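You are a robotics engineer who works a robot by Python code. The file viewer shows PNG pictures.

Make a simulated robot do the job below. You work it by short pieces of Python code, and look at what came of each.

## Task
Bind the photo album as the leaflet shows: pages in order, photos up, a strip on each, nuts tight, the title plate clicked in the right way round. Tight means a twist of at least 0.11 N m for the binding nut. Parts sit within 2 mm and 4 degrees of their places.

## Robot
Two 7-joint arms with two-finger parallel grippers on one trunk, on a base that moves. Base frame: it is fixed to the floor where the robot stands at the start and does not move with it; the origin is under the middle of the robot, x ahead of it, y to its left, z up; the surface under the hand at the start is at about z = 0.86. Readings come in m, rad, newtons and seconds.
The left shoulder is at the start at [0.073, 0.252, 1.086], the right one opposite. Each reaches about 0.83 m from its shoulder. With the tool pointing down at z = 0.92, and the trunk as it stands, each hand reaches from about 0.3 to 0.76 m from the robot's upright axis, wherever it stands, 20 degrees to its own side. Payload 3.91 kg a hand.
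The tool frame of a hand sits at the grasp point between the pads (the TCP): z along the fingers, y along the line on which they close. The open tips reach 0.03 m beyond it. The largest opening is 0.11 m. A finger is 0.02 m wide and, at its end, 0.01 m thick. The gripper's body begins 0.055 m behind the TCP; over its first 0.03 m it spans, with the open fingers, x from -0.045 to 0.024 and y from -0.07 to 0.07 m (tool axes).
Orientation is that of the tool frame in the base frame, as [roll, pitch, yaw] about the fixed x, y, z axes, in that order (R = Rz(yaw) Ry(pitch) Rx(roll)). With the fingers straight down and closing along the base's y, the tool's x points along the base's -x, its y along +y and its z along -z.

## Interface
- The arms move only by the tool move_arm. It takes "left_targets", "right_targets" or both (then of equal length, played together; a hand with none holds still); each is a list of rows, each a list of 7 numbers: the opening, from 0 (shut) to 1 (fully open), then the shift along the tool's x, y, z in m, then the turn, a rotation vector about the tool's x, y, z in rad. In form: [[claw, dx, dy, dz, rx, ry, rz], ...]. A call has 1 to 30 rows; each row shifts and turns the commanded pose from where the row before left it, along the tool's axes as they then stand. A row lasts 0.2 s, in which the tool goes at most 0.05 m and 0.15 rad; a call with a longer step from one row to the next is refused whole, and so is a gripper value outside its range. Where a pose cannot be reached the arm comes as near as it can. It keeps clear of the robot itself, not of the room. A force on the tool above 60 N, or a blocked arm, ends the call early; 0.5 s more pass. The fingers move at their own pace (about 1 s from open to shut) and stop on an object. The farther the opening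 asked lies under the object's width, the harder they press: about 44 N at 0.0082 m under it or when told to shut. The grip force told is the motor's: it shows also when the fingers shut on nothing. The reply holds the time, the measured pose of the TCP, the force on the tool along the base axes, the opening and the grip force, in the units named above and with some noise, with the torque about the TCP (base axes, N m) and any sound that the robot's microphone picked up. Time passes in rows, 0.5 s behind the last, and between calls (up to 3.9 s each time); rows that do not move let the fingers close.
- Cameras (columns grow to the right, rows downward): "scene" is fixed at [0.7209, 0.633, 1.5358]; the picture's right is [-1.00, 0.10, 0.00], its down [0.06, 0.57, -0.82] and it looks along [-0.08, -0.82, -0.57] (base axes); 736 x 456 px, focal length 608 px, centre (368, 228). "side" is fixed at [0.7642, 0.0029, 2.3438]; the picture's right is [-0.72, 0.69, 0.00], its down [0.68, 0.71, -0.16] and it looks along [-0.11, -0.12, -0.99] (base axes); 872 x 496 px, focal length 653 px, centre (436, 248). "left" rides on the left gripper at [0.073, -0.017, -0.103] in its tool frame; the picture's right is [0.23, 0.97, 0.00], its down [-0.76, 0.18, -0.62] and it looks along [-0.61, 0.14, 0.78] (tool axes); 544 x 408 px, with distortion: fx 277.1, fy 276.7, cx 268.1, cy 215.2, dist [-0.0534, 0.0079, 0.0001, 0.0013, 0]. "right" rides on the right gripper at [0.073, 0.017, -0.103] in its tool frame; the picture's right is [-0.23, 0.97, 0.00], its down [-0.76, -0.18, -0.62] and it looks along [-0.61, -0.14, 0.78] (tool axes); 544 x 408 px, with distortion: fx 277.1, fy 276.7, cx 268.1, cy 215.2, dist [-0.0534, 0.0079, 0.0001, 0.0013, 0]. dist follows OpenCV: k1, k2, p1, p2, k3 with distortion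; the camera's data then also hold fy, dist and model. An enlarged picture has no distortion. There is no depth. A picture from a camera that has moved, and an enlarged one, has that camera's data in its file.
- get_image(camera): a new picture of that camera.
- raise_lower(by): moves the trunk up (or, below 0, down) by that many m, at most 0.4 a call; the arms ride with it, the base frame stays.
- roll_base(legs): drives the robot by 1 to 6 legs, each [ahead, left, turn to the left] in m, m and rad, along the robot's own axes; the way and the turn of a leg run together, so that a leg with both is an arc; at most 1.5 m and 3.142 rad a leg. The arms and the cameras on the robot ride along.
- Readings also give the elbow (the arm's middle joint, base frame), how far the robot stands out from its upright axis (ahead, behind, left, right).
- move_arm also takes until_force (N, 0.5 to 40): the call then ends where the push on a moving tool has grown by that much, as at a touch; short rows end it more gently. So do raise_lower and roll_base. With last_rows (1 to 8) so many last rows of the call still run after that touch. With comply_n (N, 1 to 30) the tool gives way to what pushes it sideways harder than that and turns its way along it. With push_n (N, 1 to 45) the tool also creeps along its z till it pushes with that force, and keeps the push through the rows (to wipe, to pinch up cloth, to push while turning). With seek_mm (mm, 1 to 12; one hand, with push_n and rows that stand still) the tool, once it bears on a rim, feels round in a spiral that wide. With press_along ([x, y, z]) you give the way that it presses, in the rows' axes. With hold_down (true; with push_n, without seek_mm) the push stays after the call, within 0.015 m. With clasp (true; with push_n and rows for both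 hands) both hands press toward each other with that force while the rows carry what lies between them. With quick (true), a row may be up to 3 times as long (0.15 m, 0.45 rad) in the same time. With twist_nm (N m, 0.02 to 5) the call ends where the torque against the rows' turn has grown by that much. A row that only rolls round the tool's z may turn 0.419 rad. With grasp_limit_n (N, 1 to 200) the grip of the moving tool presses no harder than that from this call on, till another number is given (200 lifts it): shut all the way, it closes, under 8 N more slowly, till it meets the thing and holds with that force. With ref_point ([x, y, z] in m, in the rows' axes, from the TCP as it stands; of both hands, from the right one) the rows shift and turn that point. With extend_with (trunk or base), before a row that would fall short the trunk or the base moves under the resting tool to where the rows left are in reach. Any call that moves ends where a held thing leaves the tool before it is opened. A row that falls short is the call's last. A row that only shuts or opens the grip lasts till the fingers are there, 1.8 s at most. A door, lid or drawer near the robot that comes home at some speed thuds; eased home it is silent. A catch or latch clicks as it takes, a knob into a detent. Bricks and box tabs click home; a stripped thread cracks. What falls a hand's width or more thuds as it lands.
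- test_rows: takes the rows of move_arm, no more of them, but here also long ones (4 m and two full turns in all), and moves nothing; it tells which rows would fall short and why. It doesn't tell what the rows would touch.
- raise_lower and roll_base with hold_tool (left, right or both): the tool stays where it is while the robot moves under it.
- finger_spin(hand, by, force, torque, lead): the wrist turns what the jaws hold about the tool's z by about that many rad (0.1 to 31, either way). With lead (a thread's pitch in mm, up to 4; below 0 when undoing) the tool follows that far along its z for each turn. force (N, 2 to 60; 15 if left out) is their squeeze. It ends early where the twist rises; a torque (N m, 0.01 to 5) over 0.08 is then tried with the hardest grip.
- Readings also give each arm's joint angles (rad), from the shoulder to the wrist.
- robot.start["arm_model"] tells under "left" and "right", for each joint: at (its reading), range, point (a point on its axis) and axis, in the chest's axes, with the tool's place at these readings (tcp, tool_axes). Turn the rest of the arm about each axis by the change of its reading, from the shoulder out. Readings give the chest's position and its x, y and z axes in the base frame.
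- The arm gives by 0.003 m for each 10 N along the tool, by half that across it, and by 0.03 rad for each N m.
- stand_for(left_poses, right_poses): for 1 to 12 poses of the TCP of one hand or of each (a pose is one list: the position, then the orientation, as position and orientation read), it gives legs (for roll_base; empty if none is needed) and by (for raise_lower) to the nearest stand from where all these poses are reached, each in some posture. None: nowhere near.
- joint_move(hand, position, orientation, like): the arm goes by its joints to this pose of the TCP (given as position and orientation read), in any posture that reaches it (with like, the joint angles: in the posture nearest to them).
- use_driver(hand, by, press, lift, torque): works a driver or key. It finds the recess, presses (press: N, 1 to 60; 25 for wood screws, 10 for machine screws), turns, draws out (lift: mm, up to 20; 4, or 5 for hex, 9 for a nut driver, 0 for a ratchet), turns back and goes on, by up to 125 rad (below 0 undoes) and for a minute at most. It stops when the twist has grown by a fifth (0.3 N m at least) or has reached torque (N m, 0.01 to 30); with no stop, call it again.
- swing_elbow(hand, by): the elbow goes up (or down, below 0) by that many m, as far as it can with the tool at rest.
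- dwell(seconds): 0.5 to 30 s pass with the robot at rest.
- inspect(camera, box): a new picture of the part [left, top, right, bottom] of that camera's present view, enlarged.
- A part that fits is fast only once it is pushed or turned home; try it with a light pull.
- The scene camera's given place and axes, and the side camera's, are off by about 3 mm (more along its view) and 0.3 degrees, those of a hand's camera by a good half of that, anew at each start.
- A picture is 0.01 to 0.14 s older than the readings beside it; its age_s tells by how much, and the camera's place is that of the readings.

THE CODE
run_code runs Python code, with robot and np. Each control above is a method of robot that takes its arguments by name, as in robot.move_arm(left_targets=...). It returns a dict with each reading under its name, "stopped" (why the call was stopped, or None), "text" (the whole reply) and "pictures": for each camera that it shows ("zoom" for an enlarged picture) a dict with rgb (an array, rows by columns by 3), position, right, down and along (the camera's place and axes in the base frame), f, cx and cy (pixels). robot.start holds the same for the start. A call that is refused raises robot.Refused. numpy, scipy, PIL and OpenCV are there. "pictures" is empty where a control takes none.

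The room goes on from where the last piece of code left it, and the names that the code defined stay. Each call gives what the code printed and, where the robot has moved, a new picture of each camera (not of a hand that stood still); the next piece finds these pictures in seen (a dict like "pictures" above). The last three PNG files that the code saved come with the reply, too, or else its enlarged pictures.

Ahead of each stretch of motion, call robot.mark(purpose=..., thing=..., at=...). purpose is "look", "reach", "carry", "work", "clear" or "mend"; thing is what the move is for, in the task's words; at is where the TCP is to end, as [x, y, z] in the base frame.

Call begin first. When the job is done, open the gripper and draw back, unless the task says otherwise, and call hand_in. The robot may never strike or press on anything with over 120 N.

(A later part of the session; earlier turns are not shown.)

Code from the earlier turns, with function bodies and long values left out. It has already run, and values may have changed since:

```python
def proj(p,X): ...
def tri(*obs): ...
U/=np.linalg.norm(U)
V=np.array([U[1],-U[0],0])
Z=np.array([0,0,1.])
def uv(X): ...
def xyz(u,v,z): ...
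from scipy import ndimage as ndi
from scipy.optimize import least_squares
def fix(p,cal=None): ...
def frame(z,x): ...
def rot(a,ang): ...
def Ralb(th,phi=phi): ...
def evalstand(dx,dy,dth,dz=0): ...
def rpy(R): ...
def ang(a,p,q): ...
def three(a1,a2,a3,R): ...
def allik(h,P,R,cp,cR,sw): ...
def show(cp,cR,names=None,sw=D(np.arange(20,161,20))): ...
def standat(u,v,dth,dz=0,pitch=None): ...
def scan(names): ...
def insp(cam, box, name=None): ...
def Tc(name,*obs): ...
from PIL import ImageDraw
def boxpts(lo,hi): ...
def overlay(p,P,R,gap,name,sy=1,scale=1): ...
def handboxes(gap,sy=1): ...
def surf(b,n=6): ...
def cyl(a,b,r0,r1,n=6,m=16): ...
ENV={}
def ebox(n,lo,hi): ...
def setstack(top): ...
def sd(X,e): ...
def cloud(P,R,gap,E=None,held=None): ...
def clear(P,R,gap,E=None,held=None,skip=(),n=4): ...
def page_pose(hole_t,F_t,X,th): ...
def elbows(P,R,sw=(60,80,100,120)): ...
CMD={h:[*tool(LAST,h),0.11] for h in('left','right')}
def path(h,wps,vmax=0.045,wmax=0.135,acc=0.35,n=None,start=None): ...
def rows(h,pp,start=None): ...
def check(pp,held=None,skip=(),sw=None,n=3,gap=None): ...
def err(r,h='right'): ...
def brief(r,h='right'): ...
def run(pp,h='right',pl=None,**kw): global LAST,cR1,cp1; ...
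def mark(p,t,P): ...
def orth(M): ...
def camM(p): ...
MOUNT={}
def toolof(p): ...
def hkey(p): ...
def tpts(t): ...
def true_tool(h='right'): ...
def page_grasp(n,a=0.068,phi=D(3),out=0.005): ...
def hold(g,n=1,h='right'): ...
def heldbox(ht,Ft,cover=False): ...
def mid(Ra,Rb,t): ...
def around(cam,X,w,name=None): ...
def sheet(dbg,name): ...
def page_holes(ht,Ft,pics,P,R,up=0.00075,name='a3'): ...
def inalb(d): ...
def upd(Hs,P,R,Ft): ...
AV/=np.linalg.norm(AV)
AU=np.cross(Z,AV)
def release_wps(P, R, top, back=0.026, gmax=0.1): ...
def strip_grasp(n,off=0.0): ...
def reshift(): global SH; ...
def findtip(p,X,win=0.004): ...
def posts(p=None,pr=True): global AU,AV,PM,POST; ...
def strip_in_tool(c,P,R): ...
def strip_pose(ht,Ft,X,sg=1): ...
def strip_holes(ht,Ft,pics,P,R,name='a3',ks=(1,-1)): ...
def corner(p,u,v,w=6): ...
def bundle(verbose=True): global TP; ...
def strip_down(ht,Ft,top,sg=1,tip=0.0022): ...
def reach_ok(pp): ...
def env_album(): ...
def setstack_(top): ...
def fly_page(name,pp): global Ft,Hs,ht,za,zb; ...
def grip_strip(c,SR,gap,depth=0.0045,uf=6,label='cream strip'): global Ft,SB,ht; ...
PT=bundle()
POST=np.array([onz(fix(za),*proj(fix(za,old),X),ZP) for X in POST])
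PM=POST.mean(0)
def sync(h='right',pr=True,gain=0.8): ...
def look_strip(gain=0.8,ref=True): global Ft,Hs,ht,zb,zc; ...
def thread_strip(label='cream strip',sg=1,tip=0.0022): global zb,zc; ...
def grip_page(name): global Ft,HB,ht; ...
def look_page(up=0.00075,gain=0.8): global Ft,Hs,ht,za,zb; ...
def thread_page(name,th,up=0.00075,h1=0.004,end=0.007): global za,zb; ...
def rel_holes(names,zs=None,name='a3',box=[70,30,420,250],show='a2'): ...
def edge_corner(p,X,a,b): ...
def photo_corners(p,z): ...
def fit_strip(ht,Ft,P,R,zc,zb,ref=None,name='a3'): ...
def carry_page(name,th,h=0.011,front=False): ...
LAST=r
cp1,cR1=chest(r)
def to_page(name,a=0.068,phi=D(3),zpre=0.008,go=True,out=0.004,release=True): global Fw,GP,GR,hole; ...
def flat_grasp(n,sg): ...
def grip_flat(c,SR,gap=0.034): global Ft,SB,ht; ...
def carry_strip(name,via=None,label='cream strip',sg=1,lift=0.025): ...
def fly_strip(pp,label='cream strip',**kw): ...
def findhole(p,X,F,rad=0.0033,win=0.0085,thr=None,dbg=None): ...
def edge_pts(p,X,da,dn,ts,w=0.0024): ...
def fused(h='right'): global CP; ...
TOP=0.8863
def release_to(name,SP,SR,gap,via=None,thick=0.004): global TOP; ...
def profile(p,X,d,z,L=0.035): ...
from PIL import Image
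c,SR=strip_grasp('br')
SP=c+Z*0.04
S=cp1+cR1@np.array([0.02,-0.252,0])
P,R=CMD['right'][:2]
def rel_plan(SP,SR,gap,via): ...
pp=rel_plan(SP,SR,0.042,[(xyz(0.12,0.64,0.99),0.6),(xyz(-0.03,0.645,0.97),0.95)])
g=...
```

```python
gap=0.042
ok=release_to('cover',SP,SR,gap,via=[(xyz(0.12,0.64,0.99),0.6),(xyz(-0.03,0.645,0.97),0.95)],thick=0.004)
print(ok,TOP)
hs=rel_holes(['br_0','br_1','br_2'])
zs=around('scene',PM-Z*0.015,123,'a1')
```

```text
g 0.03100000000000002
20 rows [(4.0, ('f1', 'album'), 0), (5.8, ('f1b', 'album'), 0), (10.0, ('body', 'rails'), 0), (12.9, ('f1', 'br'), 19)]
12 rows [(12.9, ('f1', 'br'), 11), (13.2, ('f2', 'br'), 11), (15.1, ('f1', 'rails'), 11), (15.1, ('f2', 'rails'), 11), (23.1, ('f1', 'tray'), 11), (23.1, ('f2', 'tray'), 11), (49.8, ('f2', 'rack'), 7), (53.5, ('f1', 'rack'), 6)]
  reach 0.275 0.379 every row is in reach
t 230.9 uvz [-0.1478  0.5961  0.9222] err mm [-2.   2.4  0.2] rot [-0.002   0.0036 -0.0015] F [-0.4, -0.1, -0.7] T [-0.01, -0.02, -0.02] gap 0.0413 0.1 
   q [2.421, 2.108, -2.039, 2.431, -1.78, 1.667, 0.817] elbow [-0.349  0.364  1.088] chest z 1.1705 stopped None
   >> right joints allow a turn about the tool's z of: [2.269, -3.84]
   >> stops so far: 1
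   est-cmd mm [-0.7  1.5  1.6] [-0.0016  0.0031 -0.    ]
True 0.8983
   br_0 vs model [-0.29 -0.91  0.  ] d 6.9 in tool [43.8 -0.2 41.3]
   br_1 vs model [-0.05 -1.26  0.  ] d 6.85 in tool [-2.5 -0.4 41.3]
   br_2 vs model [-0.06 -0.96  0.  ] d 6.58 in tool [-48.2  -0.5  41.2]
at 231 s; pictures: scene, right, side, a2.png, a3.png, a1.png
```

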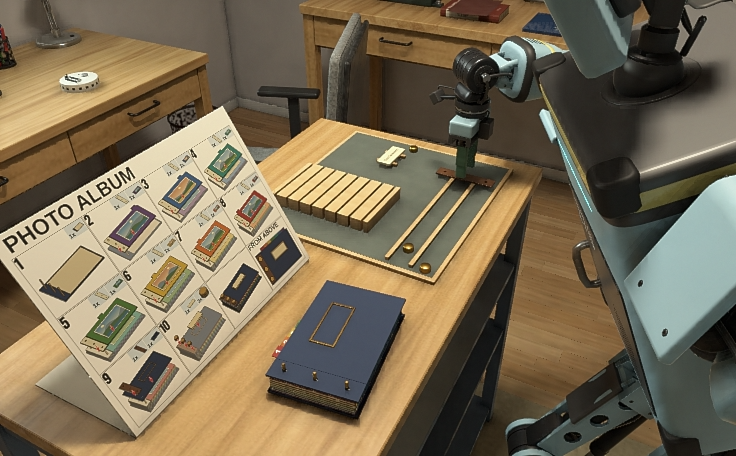

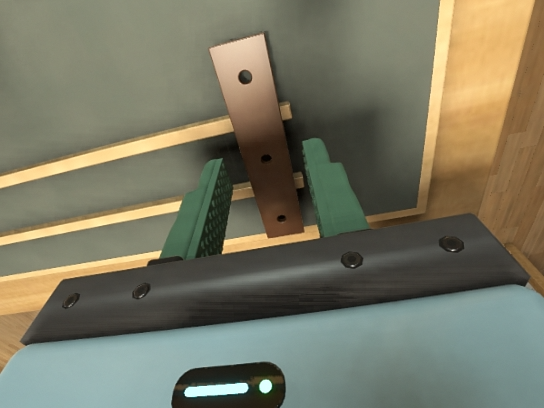

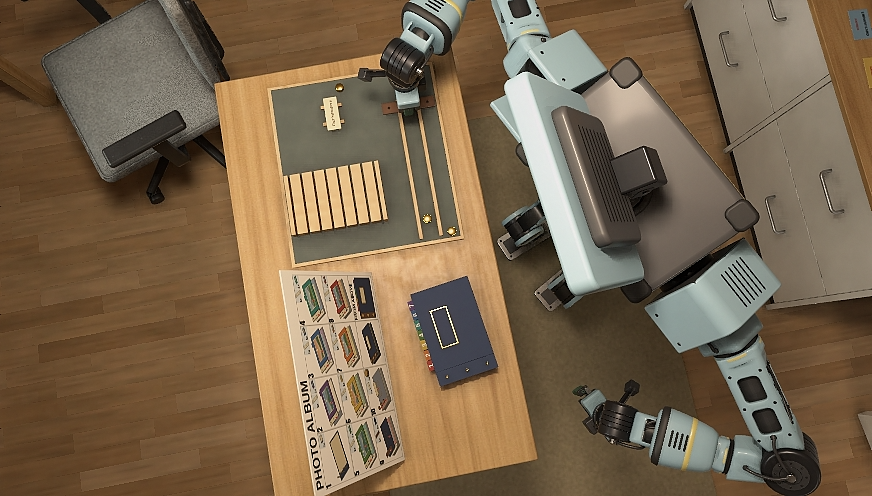

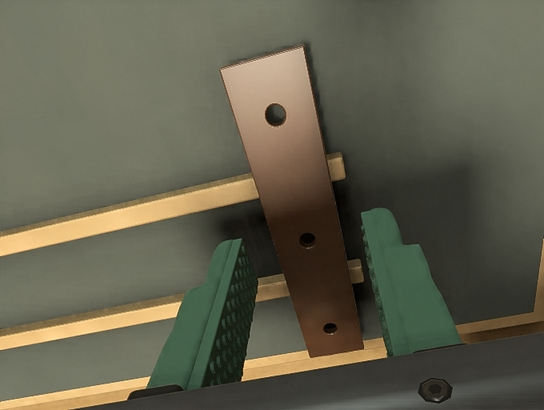

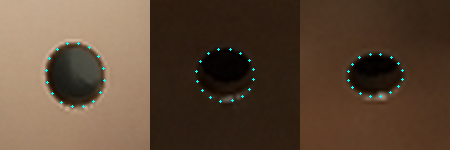

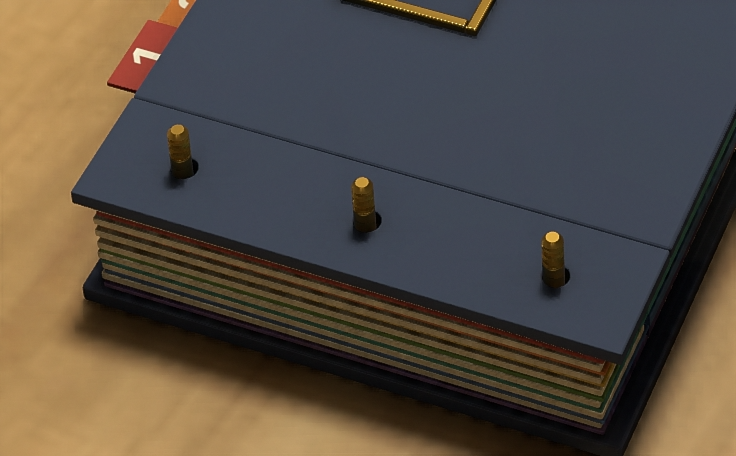

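```python
c=np.mean([hs[k] for k in hs],0)
print(grip_strip(c,SR,gap,depth=0.004,label='brown strip'))
zc=insp('right',[150,45,390,250],'a1')
posts()
pp=carry_strip('br',via=[(xyz(-0.06,0.635,0.96),0.1),(xyz(0.15,0.64,0.985),0.4)],label='brown strip',lift=0.022)
for p,r,g in pp: print(np.round(uv(p),3),round(np.linalg.norm(p-0.19*r[:,2]-S),3))
```

```text
t 232.2 uvz [-0.1448  0.5927  0.905 ] err mm [ 1.1 -0.  -2.5] rot [-0.002   0.0036  0.0005] F [-0.1, -0.1, -0.7] T [-0.01, 0.03, 0.0] gap 0.0413 0.2 
   q [2.396, 2.11, -2.089, 2.426, -1.827, 1.611, 0.817] elbow [-0.35   0.362  1.091] chest z 1.1705 stopped None
   >> right joints allow a turn about the tool's z of: [2.269, -3.84]
   >> stops so far: 1
   est-cmd mm [ 1.   0.1 -1.1] [-0.0023  0.004   0.0012]
t 232.7 uvz [-0.145   0.5926  0.9049] err mm [ 0.2 -0.1 -1.8] rot [-0.0002  0.0004 -0.0025] F [-0.1, -0.4, 0.0] T [0.0, 0.0, -0.02] gap 0.0255 43.9 
   q [2.395, 2.11, -2.089, 2.426, -1.827, 1.609, 0.817] elbow [-0.35   0.362  1.091] chest z 1.1705 stopped None
   >> right joints allow a turn about the tool's z of: [2.269, -3.84]
   >> stops so far: 1
   est-cmd mm [ 0.2 -0.  -0.3] [-0.0004  0.0008 -0.0009]
  in tool [-0.0001  0.      0.0244]
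True
  post moved [-0.01  0.04  0.  ] d 3.1  post moved [-0.02 -0.01  0.  ] d 3.1  post moved [-0.04  0.04  0.  ] d 3.0
  PM [0.4829 0.5675 0.9114] span 0.09192777199367161
16 rows [(6.0, ('held', 'posts'), 15), (11.0, ('f1', 'posts'), 15), (11.0, ('f2', 'posts'), 15), (16.5, ('f1', 'album'), 15), (16.5, ('f2', 'album'), 15), (19.1, ('held', 'album'), 15), (35.7, ('f1', 'rails'), 0), (35.9, ('f2', 'rails'), 0)]
  reach 0.278 0.554 every row is in reach
[-0.145  0.593  0.923] 0.276
[-0.128  0.605  0.943] 0.277
[-0.088  0.627  0.954] 0.286
[-0.044  0.636  0.963] 0.287
[0.002 0.638 0.971] 0.289
[0.048 0.639 0.978] 0.298
[0.094 0.64  0.983] 0.314
[0.141 0.64  0.985] 0.334
[0.187 0.637 0.985] 0.357
[0.232 0.626 0.985] 0.377
[0.277 0.612 0.985] 0.4
[0.321 0.597 0.985] 0.425
[0.365 0.582 0.985] 0.453
[0.41  0.57  0.985] 0.487
[0.456 0.568 0.98 ] 0.527
[0.481 0.568 0.961] 0.55
[0.483 0.568 0.945] 0.552
at 233 s; pictures: scene, right, side, a1.png
```

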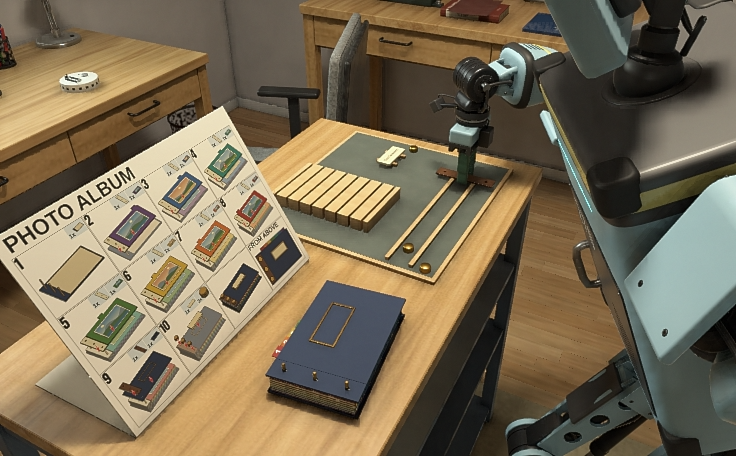

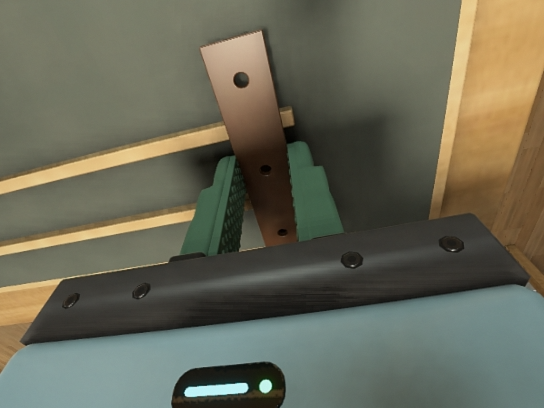

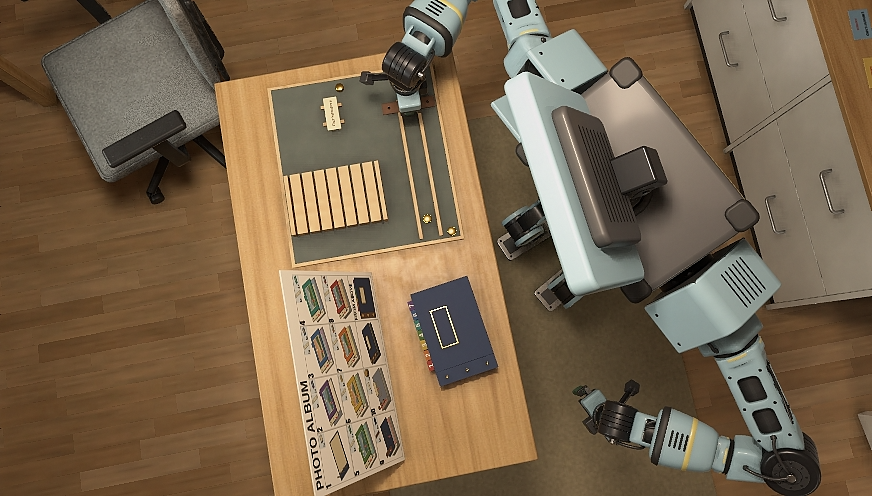

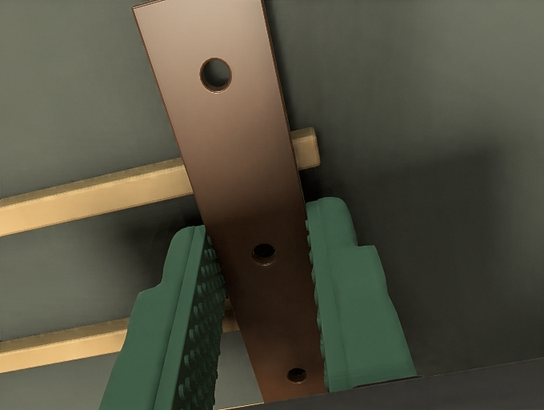

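```python
FC=PM-AU*0.09+AV*0.03;FC[2]=TOP
zf1=around('side',FC,146,'a1');zf2=around('scene',FC,123,'a2')
zn=around('scene',xyz(0.15,0.57,0.875),123,'a3')
```

```text
at 233 s; pictures: a1.png, a2.png, a3.png
```

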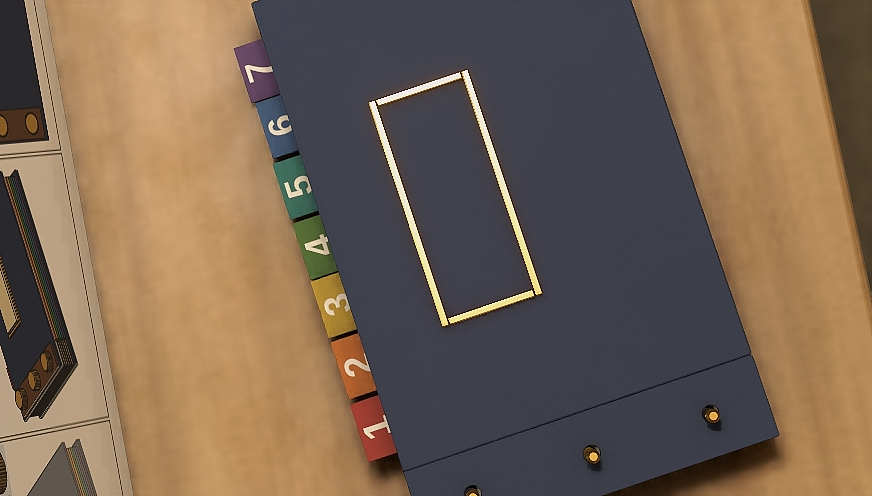

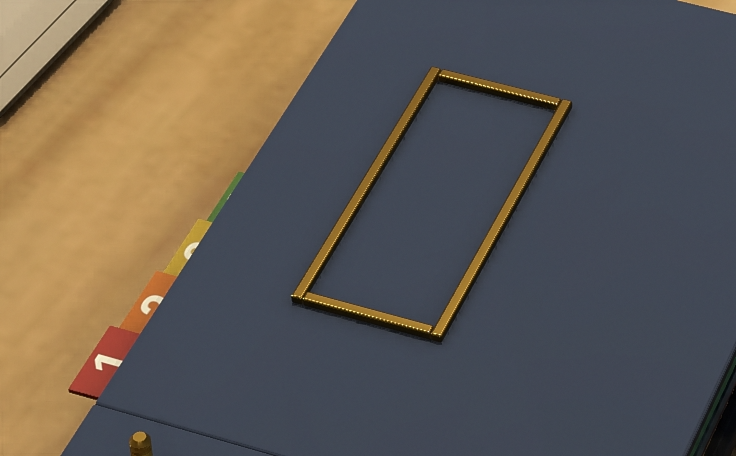

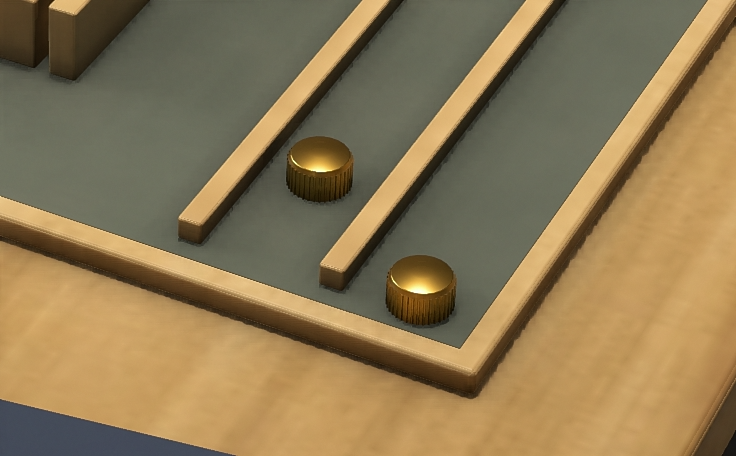

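```python
FR=[]
for a,b in zip([(369,102),(467.5,70),(542,293),(443,326)],[(432,67.5),(572,101),(442,337),(291,296)]):
    X,e=tri((fix(zf1),*a),(fix(zf2),*b));FR.append(X);print(uv(X),np.round(e,4),inalb(X-PM))
FR=np.array(FR);print('centre',inalb(FR.mean(0)-PM))
fly_strip(pp,label='brown strip',ref=None)
```

```text
[0.3421 0.6259 0.9002] [0.0001 0.0001] [-147.97   36.84  -11.22]
[0.3366 0.5877 0.9007] [0.0001 0.0001] [-147.75   -1.71  -10.69]
[0.4218 0.5749 0.8999] [0.0001 0.0001] [-61.55  -1.69 -11.49]
[0.4276 0.6132 0.9003] [0.0003 0.0003] [-61.46  37.01 -11.08]
centre [-104.68   17.61  -11.12]
t 236.5 uvz [0.482  0.5655 0.9426] err mm [-1.  -2.1 -2.2] rot [ 0.0004 -0.0047  0.0058] F [-0.5, 0.0, -0.7] T [-0.01, -0.01, 0.0] gap 0.0255 44.3 
   q [2.166, -0.141, -1.864, 1.26, -1.316, 1.33, 1.646] elbow [0.182 0.606 1.201] chest z 1.165 stopped None
   >> right joints allow a turn about the tool's z of: [1.396, -4.538]
   >> stops so far: 1
   est-cmd mm [-0.3 -0.7 -1.2] [ 0.0005 -0.0059  0.0064]
  fit [-0.3  0.1 -0.1 -0.   0.1 -0.1  0.4 -0.2  0.  -3.1 -2.1  0. ] res [ 0.5  0.1 -0.1  0.  -0.1 -0.1 -0.1 -0.1]
  seen [[0.24, -0.56, 8.01], [-0.51, -0.63, 7.92]]
at 237 s; pictures: scene, right, side, a1.png, a2.png, a3.png
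```

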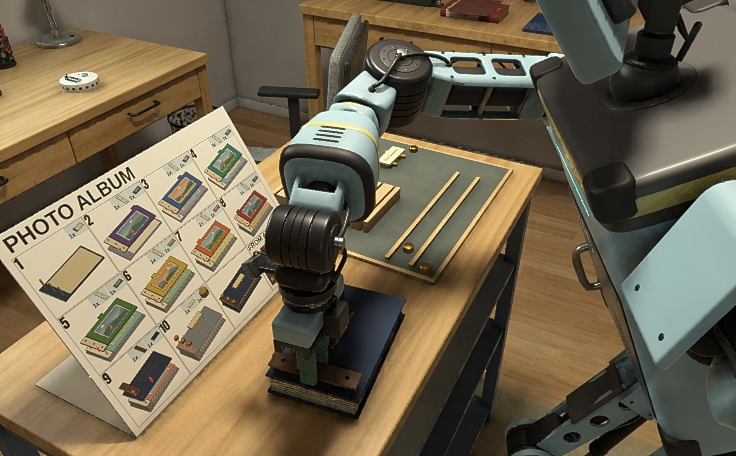

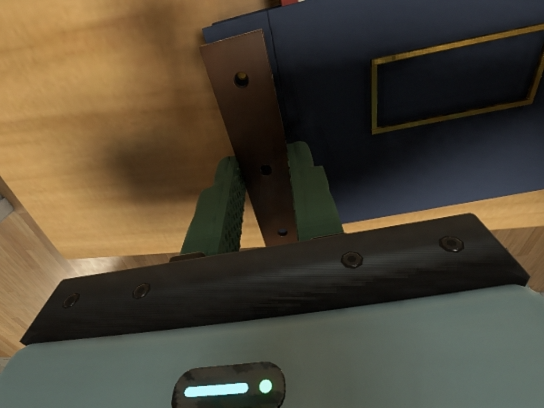

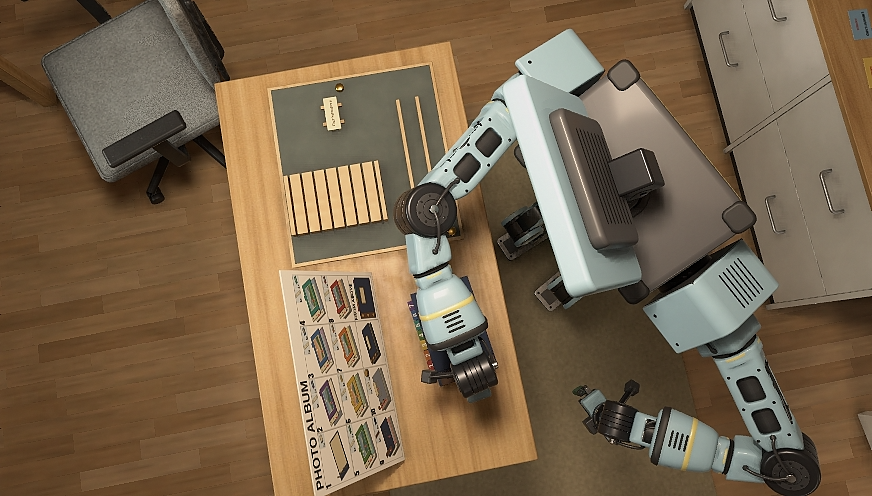

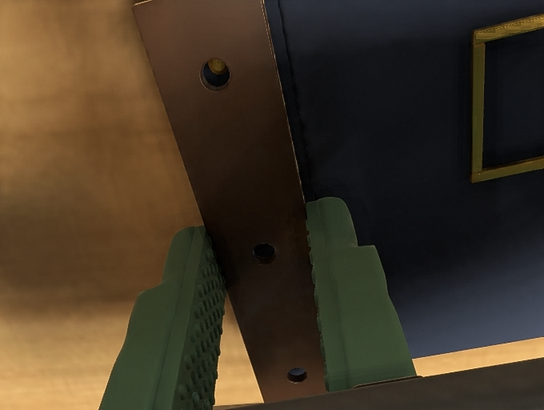

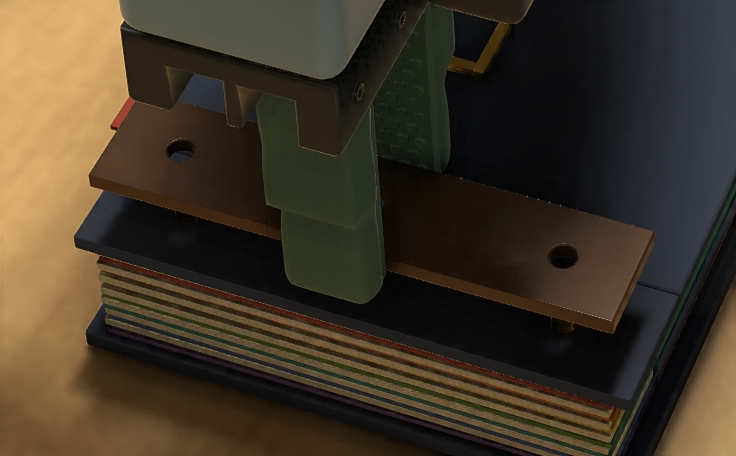

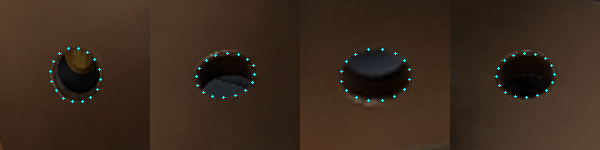

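```python
print(thread_strip(label='brown strip',tip=0.0017))
```

```text
t 237.9 uvz [0.4819 0.5672 0.9302] err mm [-0.9 -0.4  0.7] rot [ 0.0016  0.0034 -0.0002] F [0.6, -0.1, -0.2] T [0.03, -0.02, 0.01] gap 0.0255 44.1 
   q [2.147, -0.138, -1.876, 1.267, -1.332, 1.306, 1.658] elbow [0.187 0.608 1.193] chest z 1.165 stopped stopped in row 4 (right hand): the force on the tool changed by as much as was asked; the commanded pose now lies on the row's line, as far along as the tool got
   >> right joints allow a turn about the tool's z of: [1.396, -4.538]
   >> stops so far: 1
   >> stopped in row 4 (right hand): the force on the tool changed by as much as was asked; the commanded pose now lies on the row's line, as far along as the tool got
   est-cmd mm [-0.8  0.1  1.7] [0.0022 0.0022 0.0009]
False
at 238 s; pictures: scene, right, side, a1.png, a2.png
```

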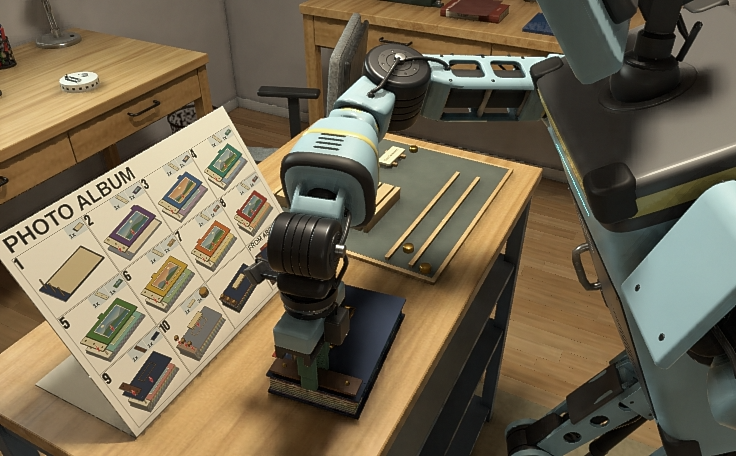

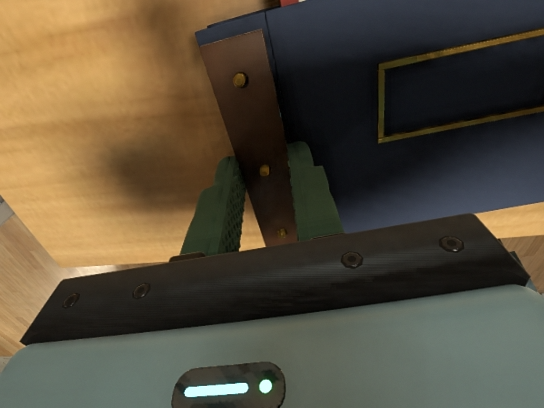

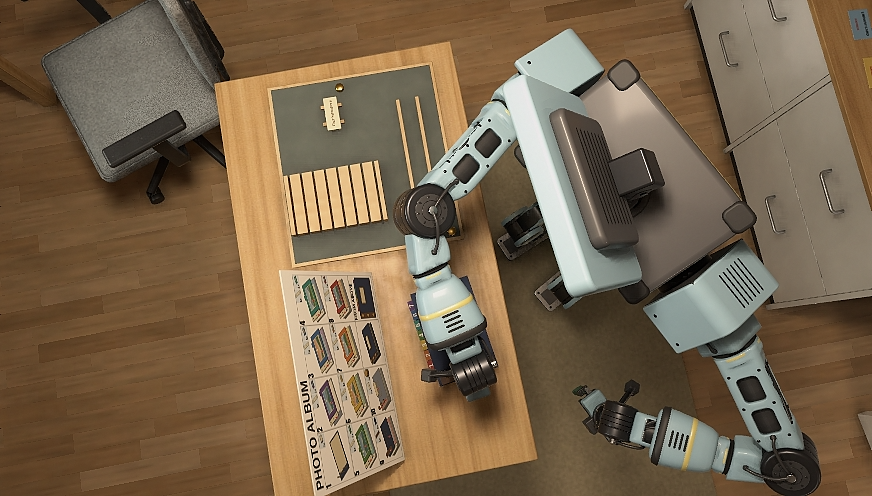

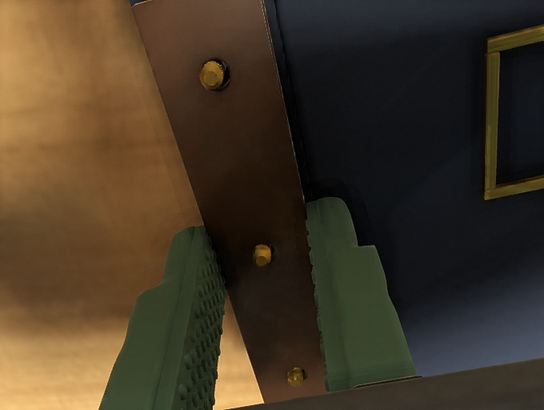

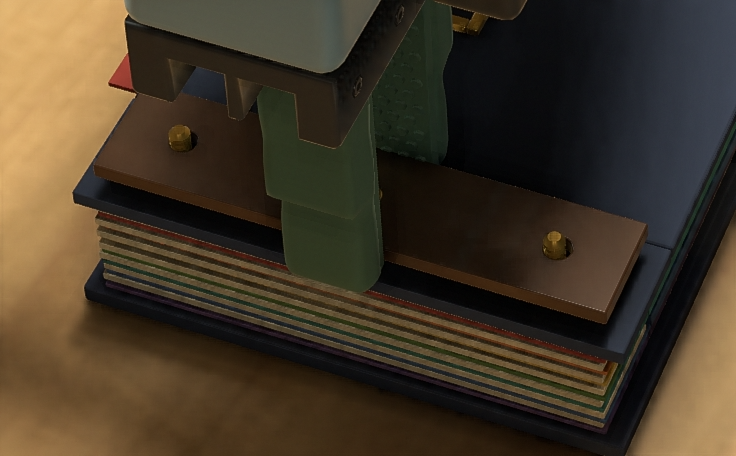

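```python
from scipy.spatial import ConvexHull
def cyl_pts(C,r,h,ax=Z,ch=0.0008,n=48):
    e1=np.cross(ax,[1,0,0.]);e1/=np.linalg.norm(e1);e2=np.cross(ax,e1);a=np.linspace(0,2*np.pi,n,endpoint=False)
    ring=np.outer(np.cos(a),e1)+np.outer(np.sin(a),e2)
    return np.vstack([C+ring*(r-ch),C-ax*ch+ring*r,C-ax*(h-ch)+ring*r,C-ax*h+ring*(r-ch)])
def gold(rgb):
    f=ndi.gaussian_filter(rgb.astype(float),(0.7,0.7,0));return (f[...,0]-f[...,2])/(f.sum(2)+12)
def nut_edges(p,C,r,h,ax,win,G):
    w=proj(p,cyl_pts(C,r,h,ax));hl=ConvexHull(w);c=w.mean(0);out=[]
    s=np.linalg.norm(proj(p,C+np.array(p['right'])*0.001)-proj(p,C))
    for a in np.linspace(0,2*np.pi,60,endpoint=False):
        d=np.array([np.cos(a),np.sin(a)]);den=hl.equations[:,:2]@d;t=np.min(np.where(den>1e-9,-(hl.equations[:,:2]@c+hl.equations[:,2])/np.where(den>1e-9,den,1),1e9))
        tt=np.linspace(t-win*s,t+win*s,61);pr=ndi.map_coordinates(G,[c[1]+tt*d[1]-.5,c[0]+tt*d[0]-.5],order=1,mode='nearest')
        lo=np.median(pr[-12:]);hi=np.percentile(pr[:35],70)
        if lo>0.13 or hi-lo<0.1:continue
        lv=lo+0.4*(hi-lo);i=np.nonzero(pr>lv)[0][-1]
        if i>=59:continue
        out.append(c+d*(tt[i]+(tt[1]-tt[0])*(pr[i]-lv)/(pr[i]-pr[i+1])))
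    return np.array(out),s
def fit_nut(ps,C,r=0.010,h=0.012,free='xy',ax=Z,name=None,win=(3,1.5,1.0)):
    Gs=[gold(p['rgb']) for p in ps];x=np.r_[C,r,h];idx=['xyzrh'.index(k) for k in free]
    for wn in win:
        E=[nut_edges(p,x[:3],x[3],x[4],ax,wn,G) for p,G in zip(ps,Gs)]
        def res(y):
            z=x.copy();z[idx]=y;o=[]
            for p,(e,s) in zip(ps,E):
                if not len(e):continue
                eq=ConvexHull(proj(p,cyl_pts(z[:3],z[3],z[4],ax))).equations;o+=list((e@eq[:,:2].T+eq[:,2]).max(1)/s)
            return np.array(o)
        o=least_squares(res,x[idx],x_scale=0.001,diff_step=None,loss='cauchy',f_scale=0.15);x[idx]=o.x
    print('  nut',uv(x[:3]),'r,h',np.round(x[3:]*1000,2),'n',[len(e) for e,s in E],'med',round(np.median(np.abs(o.fun)),3))
    if name:
        ims=[]
        for p,(e,s) in zip(ps,E):
            w=proj(p,cyl_pts(x[:3],x[3],x[4],ax));c=w.mean(0);R_=20*s;k=300/(2*R_)
            im=Image.fromarray(p['rgb']).transform((300,300),Image.EXTENT,(c[0]-R_,c[1]-R_,c[0]+R_,c[1]+R_),Image.BICUBIC);d=ImageDraw.Draw(im)
            for q in (w[:48:2]-c+R_)*k:d.point(tuple(q),fill=(0,255,255))
            for q in (w[144::2]-c+R_)*k:d.point(tuple(q),fill=(0,255,255))
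            for q in (e-c+R_)*k:d.point(tuple(q),fill=(255,0,255))
            ims.append(np.array(im))
        Image.fromarray(np.hstack(ims)).resize((450*len(ims),450),Image.NEAREST).save(name+'.png')
    return x
N3=xyz(-0.218,0.747,0.881)
za=around('side',N3,146);zb=around('scene',N3,123)
x3=fit_nut([fix(za),fix(zb)],N3,free='xyzrh',name='a1')
x1=fit_nut([fix(zn)],xyz(0.1306,0.595,0.881),free='xyrh',name='a2')
x2=fit_nut([fix(zn)],xyz(0.169,0.545,0.881),free='xyrh',name='a3')
```

```text
nut [-0.2181  0.7471  0.8802] r,h [9.85 9.95] n [60, 43] med 0.046
  nut [0.1309 0.595  0.881 ] r,h [ 9.89 10.89] n [60] med 0.038
  nut [0.1692 0.5447 0.881 ] r,h [ 9.87 11.07] n [60] med 0.067
at 238 s; pictures: a1.png, a2.png, a3.png
```

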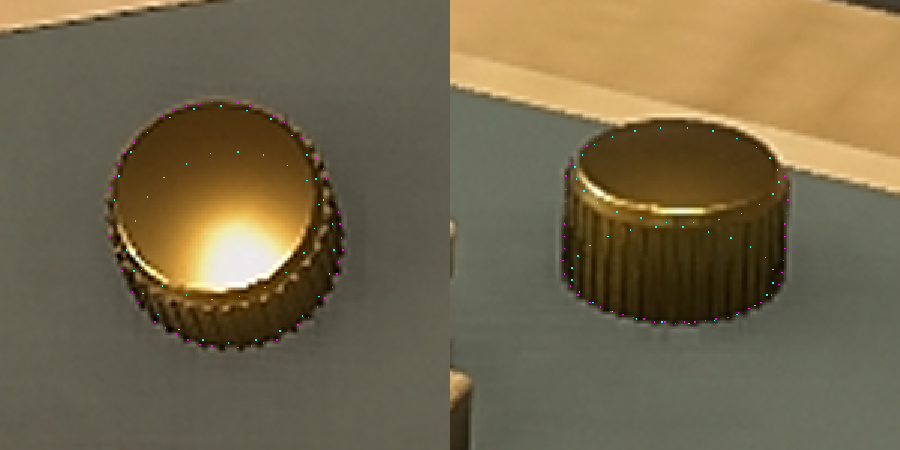

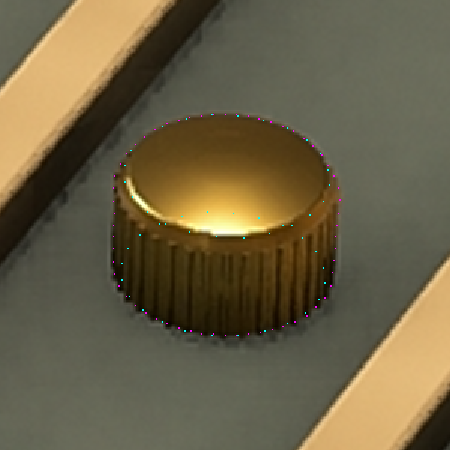

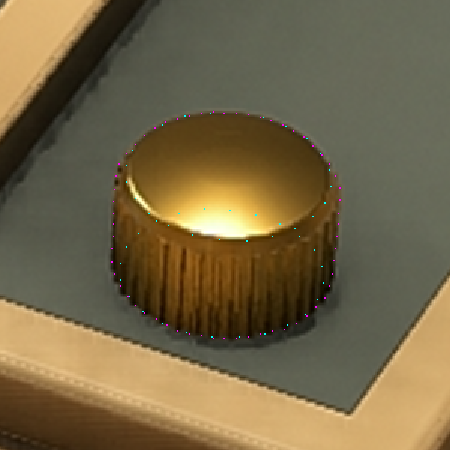

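```python
NUT={'n1':xyz(0.1309,0.595,0.881),'n2':xyz(0.1692,0.5447,0.881),'n3':xyz(-0.2181,0.7471,0.881)}
env_album();ENV.pop('br',None)
P,R=CMD['right'][:2];g=0.036;NR=frame(-Z,V);NP=NUT['n1']+Z*0.04
pp=hold(g,1)+path('right',[(P+Z*0.026,R,g),(P+Z*0.04-U*0.06,mid(R,NR,0.2),g),(NP+Z*0.03+U*0.05,NR,g),(NP+Z*0.012+U*0.002,NR,g),(NP,NR,g)],vmax=0.047,start=(P,R,g))
check(pp[1:],sw=105,n=8)
if reach_ok(pp):
    mark('clear','brown strip',NP);r=run(pp);P,R=sync()
def hand0(p,P_=None,R_=None):
    if P_ is None:P_,R_=CMD['right'][:2]
    c0,M0=MOUNT['right'];q=dict(p);M=R_@M0;q['position']=P_+R_@c0;q['right'],q['down'],q['along']=M.T;return fix(q)
zc=insp('right',[190,80,350,200])
x=fit_nut([hand0(zc)],NUT['n1'],h=0.011,free='xy',name='a1');print('in tool',np.round(R.T@(x[:3]-P)*1000,1))
zs=around('scene',PM-Z*0.015,123,'a2');zt=around('side',PM-AU*0.03,146,'a3');posts()
```

```text
11 rows [(12.6, ('f1', 'nut1'), 10), (13.0, ('f2', 'nut1'), 10), (14.0, ('f1', 'rails'), 10), (14.0, ('f2', 'rails'), 10), (15.6, ('f2', 'posts'), 0), (16.5, ('f1', 'posts'), 0), (17.3, ('f1', 'album'), 0), (17.6, ('f2', 'album'), 0)]
  reach 0.294 0.553 every row is in reach
t 241.1 uvz [0.1288 0.5938 0.9207] err mm [-2.1 -1.2 -0.3] rot [ 0.004  -0.0046 -0.0011] F [-1.0, 0.2, 0.0] T [-0.03, 0.03, -0.03] gap 0.0358 0.1 
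   q [2.342, 0.927, -2.117, 2.391, -1.632, 1.241, 1.874] elbow [-0.154  0.653  1.214] chest z 1.1639 stopped None
   >> right joints allow a turn about the tool's z of: [1.047, -4.887]
   >> stops so far: 1
   est-cmd mm [-2.1 -1.9  0.3] [ 0.0042 -0.0049 -0.0007]
  nut [0.1306 0.5958 0.881 ] r,h [10. 11.] n [47] med 0.105
in tool [ 2.5 -1.6 40.3]
  post moved [-0.12 -0.31  0.  ] d 3.1  post moved [-0.16 -0.38  0.  ] d 3.1  post moved [-0.25 -0.45  0.  ] d 3.0
  PM [0.4827 0.5671 0.9114] span 0.0920744377099629
at 241 s; pictures: scene, right, side, a1.png, a2.png, a3.png
```

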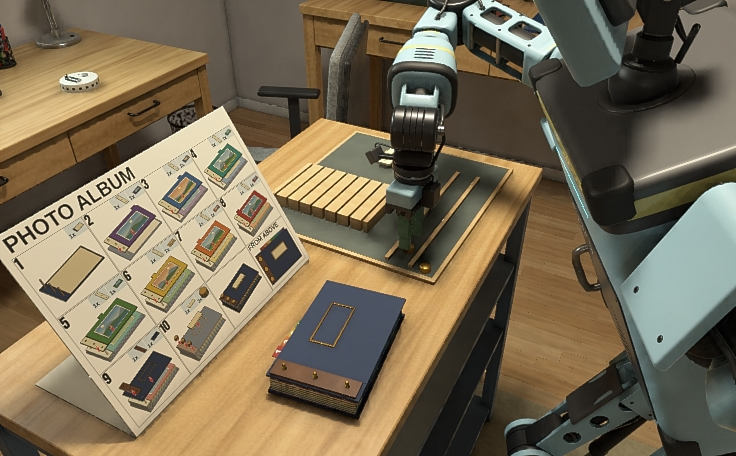

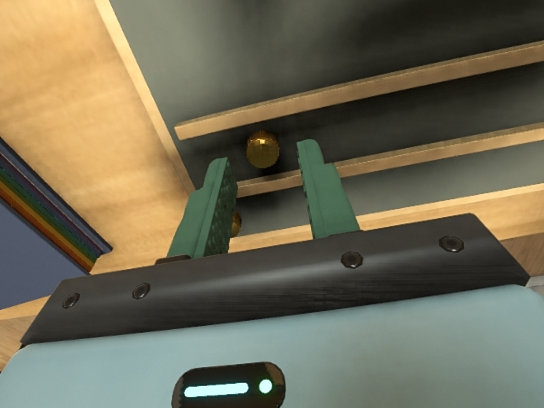

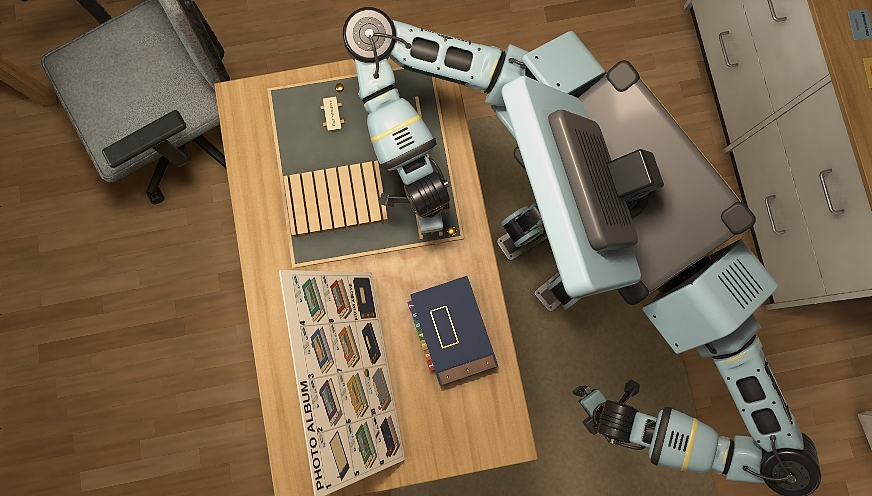

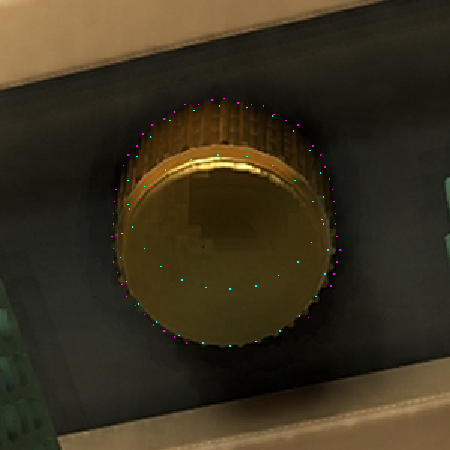

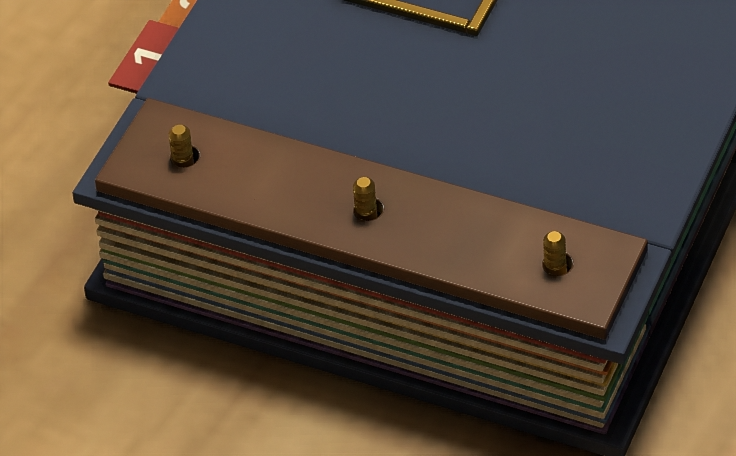

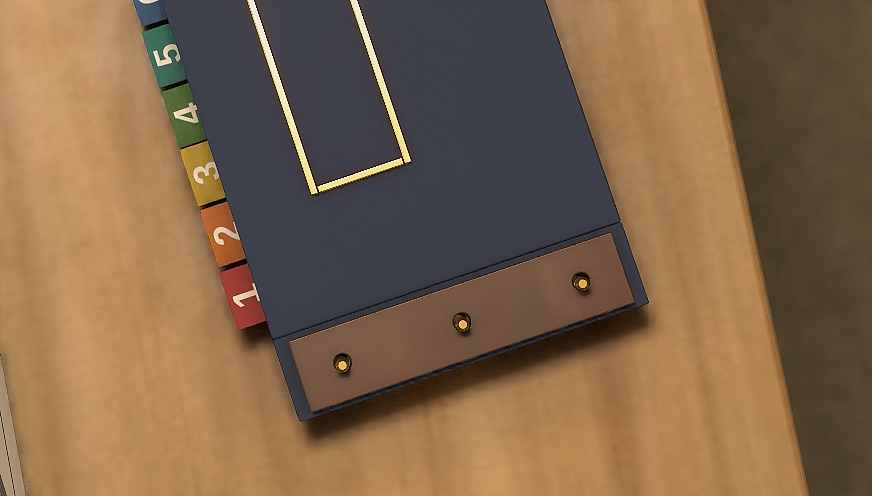

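```python
def grip_nut(C,NR,g=0.036,depth=0.0075):
    global nt
    T=C+Z*(0.030-depth)
    pp=path('right',[(C+Z*0.033,NR,g),(T,NR,g)],vmax=0.005,acc=0.6)
    mark('reach','binding nut',T);r=run(pp,until_force=6);P,R=sync()
    if r['stopped']:return False
    r=run(hold(0.0));P,R=sync()
    global zc
    zc=insp('right',[190,110,350,230]);C2=P+R[:,2]*((C-P)@R[:,2]);C2[2]=C[2]
    x=fit_nut([hand0(zc)],C2,h=0.011,free='xy',name='a1');nt=R.T@(x[:3]-P);print('in tool',np.round(nt*1000,1),'axis',np.round(R.T@Z,4))
    return 0.016<r['right_finger_gap']<0.021
print(grip_nut(x[:3],NR))
```

```text
t 242.4 uvz [0.1317 0.5946 0.9034] err mm [ 1.  -1.2 -0.1] rot [-0.005  -0.0006 -0.0011] F [0.2, -0.5, -0.2] T [0.01, 0.0, -0.02] gap 0.0358 0.1 
   q [2.318, 0.906, -2.15, 2.377, -1.686, 1.206, 1.894] elbow [-0.149  0.654  1.208] chest z 1.1627 stopped None
   >> right joints allow a turn about the tool's z of: [1.047, -4.887]
   >> stops so far: 1
   est-cmd mm [ 0.6 -0.7  0.7] [-0.0047 -0.0002 -0.001 ]
t 242.9 uvz [0.1317 0.5946 0.9034] err mm [ 0.5 -0.6 -0.6] rot [ 0.0008 -0.0004 -0.0003] F [0.7, -0.6, -0.3] T [0.01, -0.03, 0.03] gap 0.0188 44.1 
   q [2.318, 0.906, -2.15, 2.377, -1.686, 1.206, 1.894] elbow [-0.149  0.654  1.208] chest z 1.1628 stopped None
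   >> right joints allow a turn about the tool's z of: [1.047, -4.887]
   >> stops so far: 1
   est-cmd mm [ 0.1 -0.1  0.1] [ 0.0001 -0.0001 -0.0002]
  nut [0.1311 0.5955 0.881 ] r,h [10. 11.] n [21] med 0.185
in tool [ 0.3  0.1 23.1] axis [ 0.0037  0.0002 -1.    ]
True
at 243 s; pictures: scene, right, side, a1.png
```

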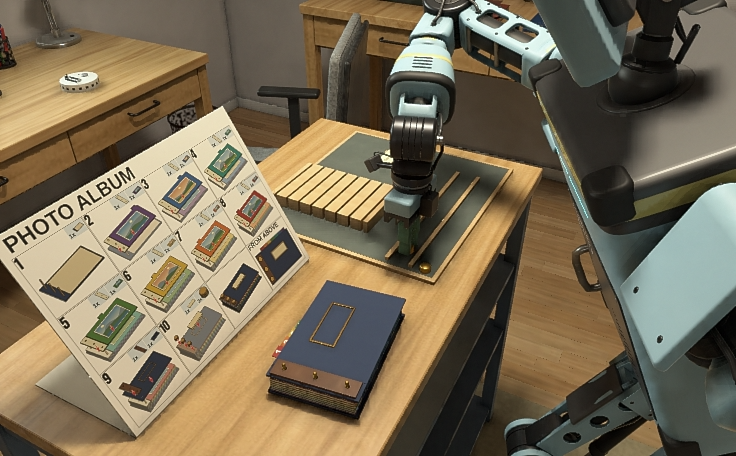

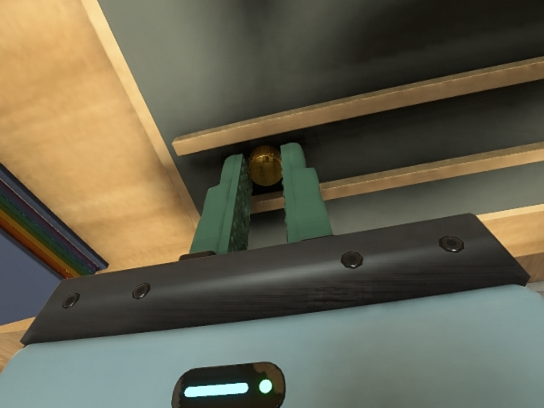

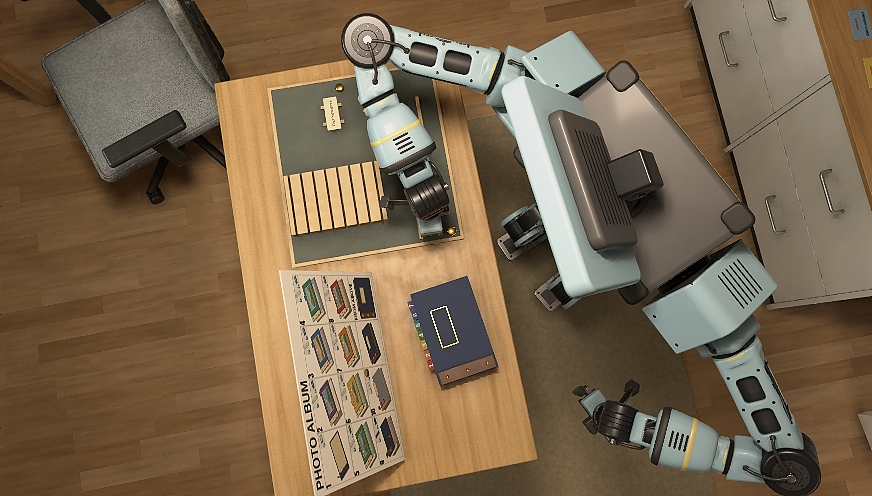

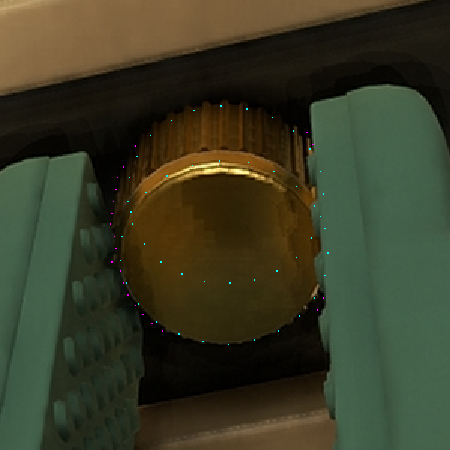

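```python
def carry_nut(key,k,via,yaw=None,lift=0.03):
    global NB
    env_album();ENV.pop(key,None);P,R=CMD['right'][:2];HR=frame(-Z,AU if yaw is None else yaw)
    HP=POST[k]+Z*(0.005+0.011)-HR@nt
    NB=nt+boxpts([-.008,-.008,0],[.008,.008,.011])
    wps=[(P+Z*lift,R,0)]+[(p,mid(R,HR,t),0) for p,t in via]+[(HP+Z*0.028-U*0.04,mid(R,HR,0.95),0),(HP+Z*0.012-U*0.002,HR,0),(HP,HR,0)]
    pp=path('right',wps,vmax=0.047,wmax=0.145);check(pp[1:],held=NB,sw=105,gap=0.02,n=8)
    return pp if reach_ok(pp) else None
P,R=CMD['right'][:2]
pp=carry_nut('nut1',1,[(P+Z*0.062+U*0.07,0.25)])
if pp:
    mark('carry','binding nut',pp[-1][0]);r=run(pp);P,R=sync()
    print('nut bottom vs post',inalb(P+R@(nt+[0,0,0.011])-POST[1]))
    zc=insp('right',[130,60,410,270],'a1');zb=around('scene',PM,123,'a2')
```

```text
15 rows [(5.0, ('held', 'posts'), 14), (9.1, ('f1', 'posts'), 14), (9.1, ('f2', 'posts'), 14), (18.1, ('held', 'album'), 14), (22.2, ('f1', 'album'), 14), (22.2, ('f2', 'album'), 14), (34.2, ('held', 'rails'), 0), (38.3, ('f2', 'rails'), 0)]
  reach 0.293 0.551 every row is in reach
t 246.6 uvz [0.4819 0.5686 0.9512] err mm [-0.5  1.5  0.7] rot [-0.0001  0.0031 -0.0014] F [0.5, 0.8, -0.5] T [-0.02, 0.0, -0.01] gap 0.0187 44.1 
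   q [2.128, -0.122, -1.806, 1.265, -1.368, 1.37, 0.086] elbow [0.181 0.611 1.194] chest z 1.1692 stopped None
   >> right joints allow a turn about the tool's z of: [2.967, -2.967]
   >> stops so far: 1
   est-cmd mm [-0.7  1.2  1.4] [-0.      0.0027 -0.0001]
nut bottom vs post [-0.59  0.91  6.09]
at 247 s; pictures: scene, right, side, a1.png, a2.png
```

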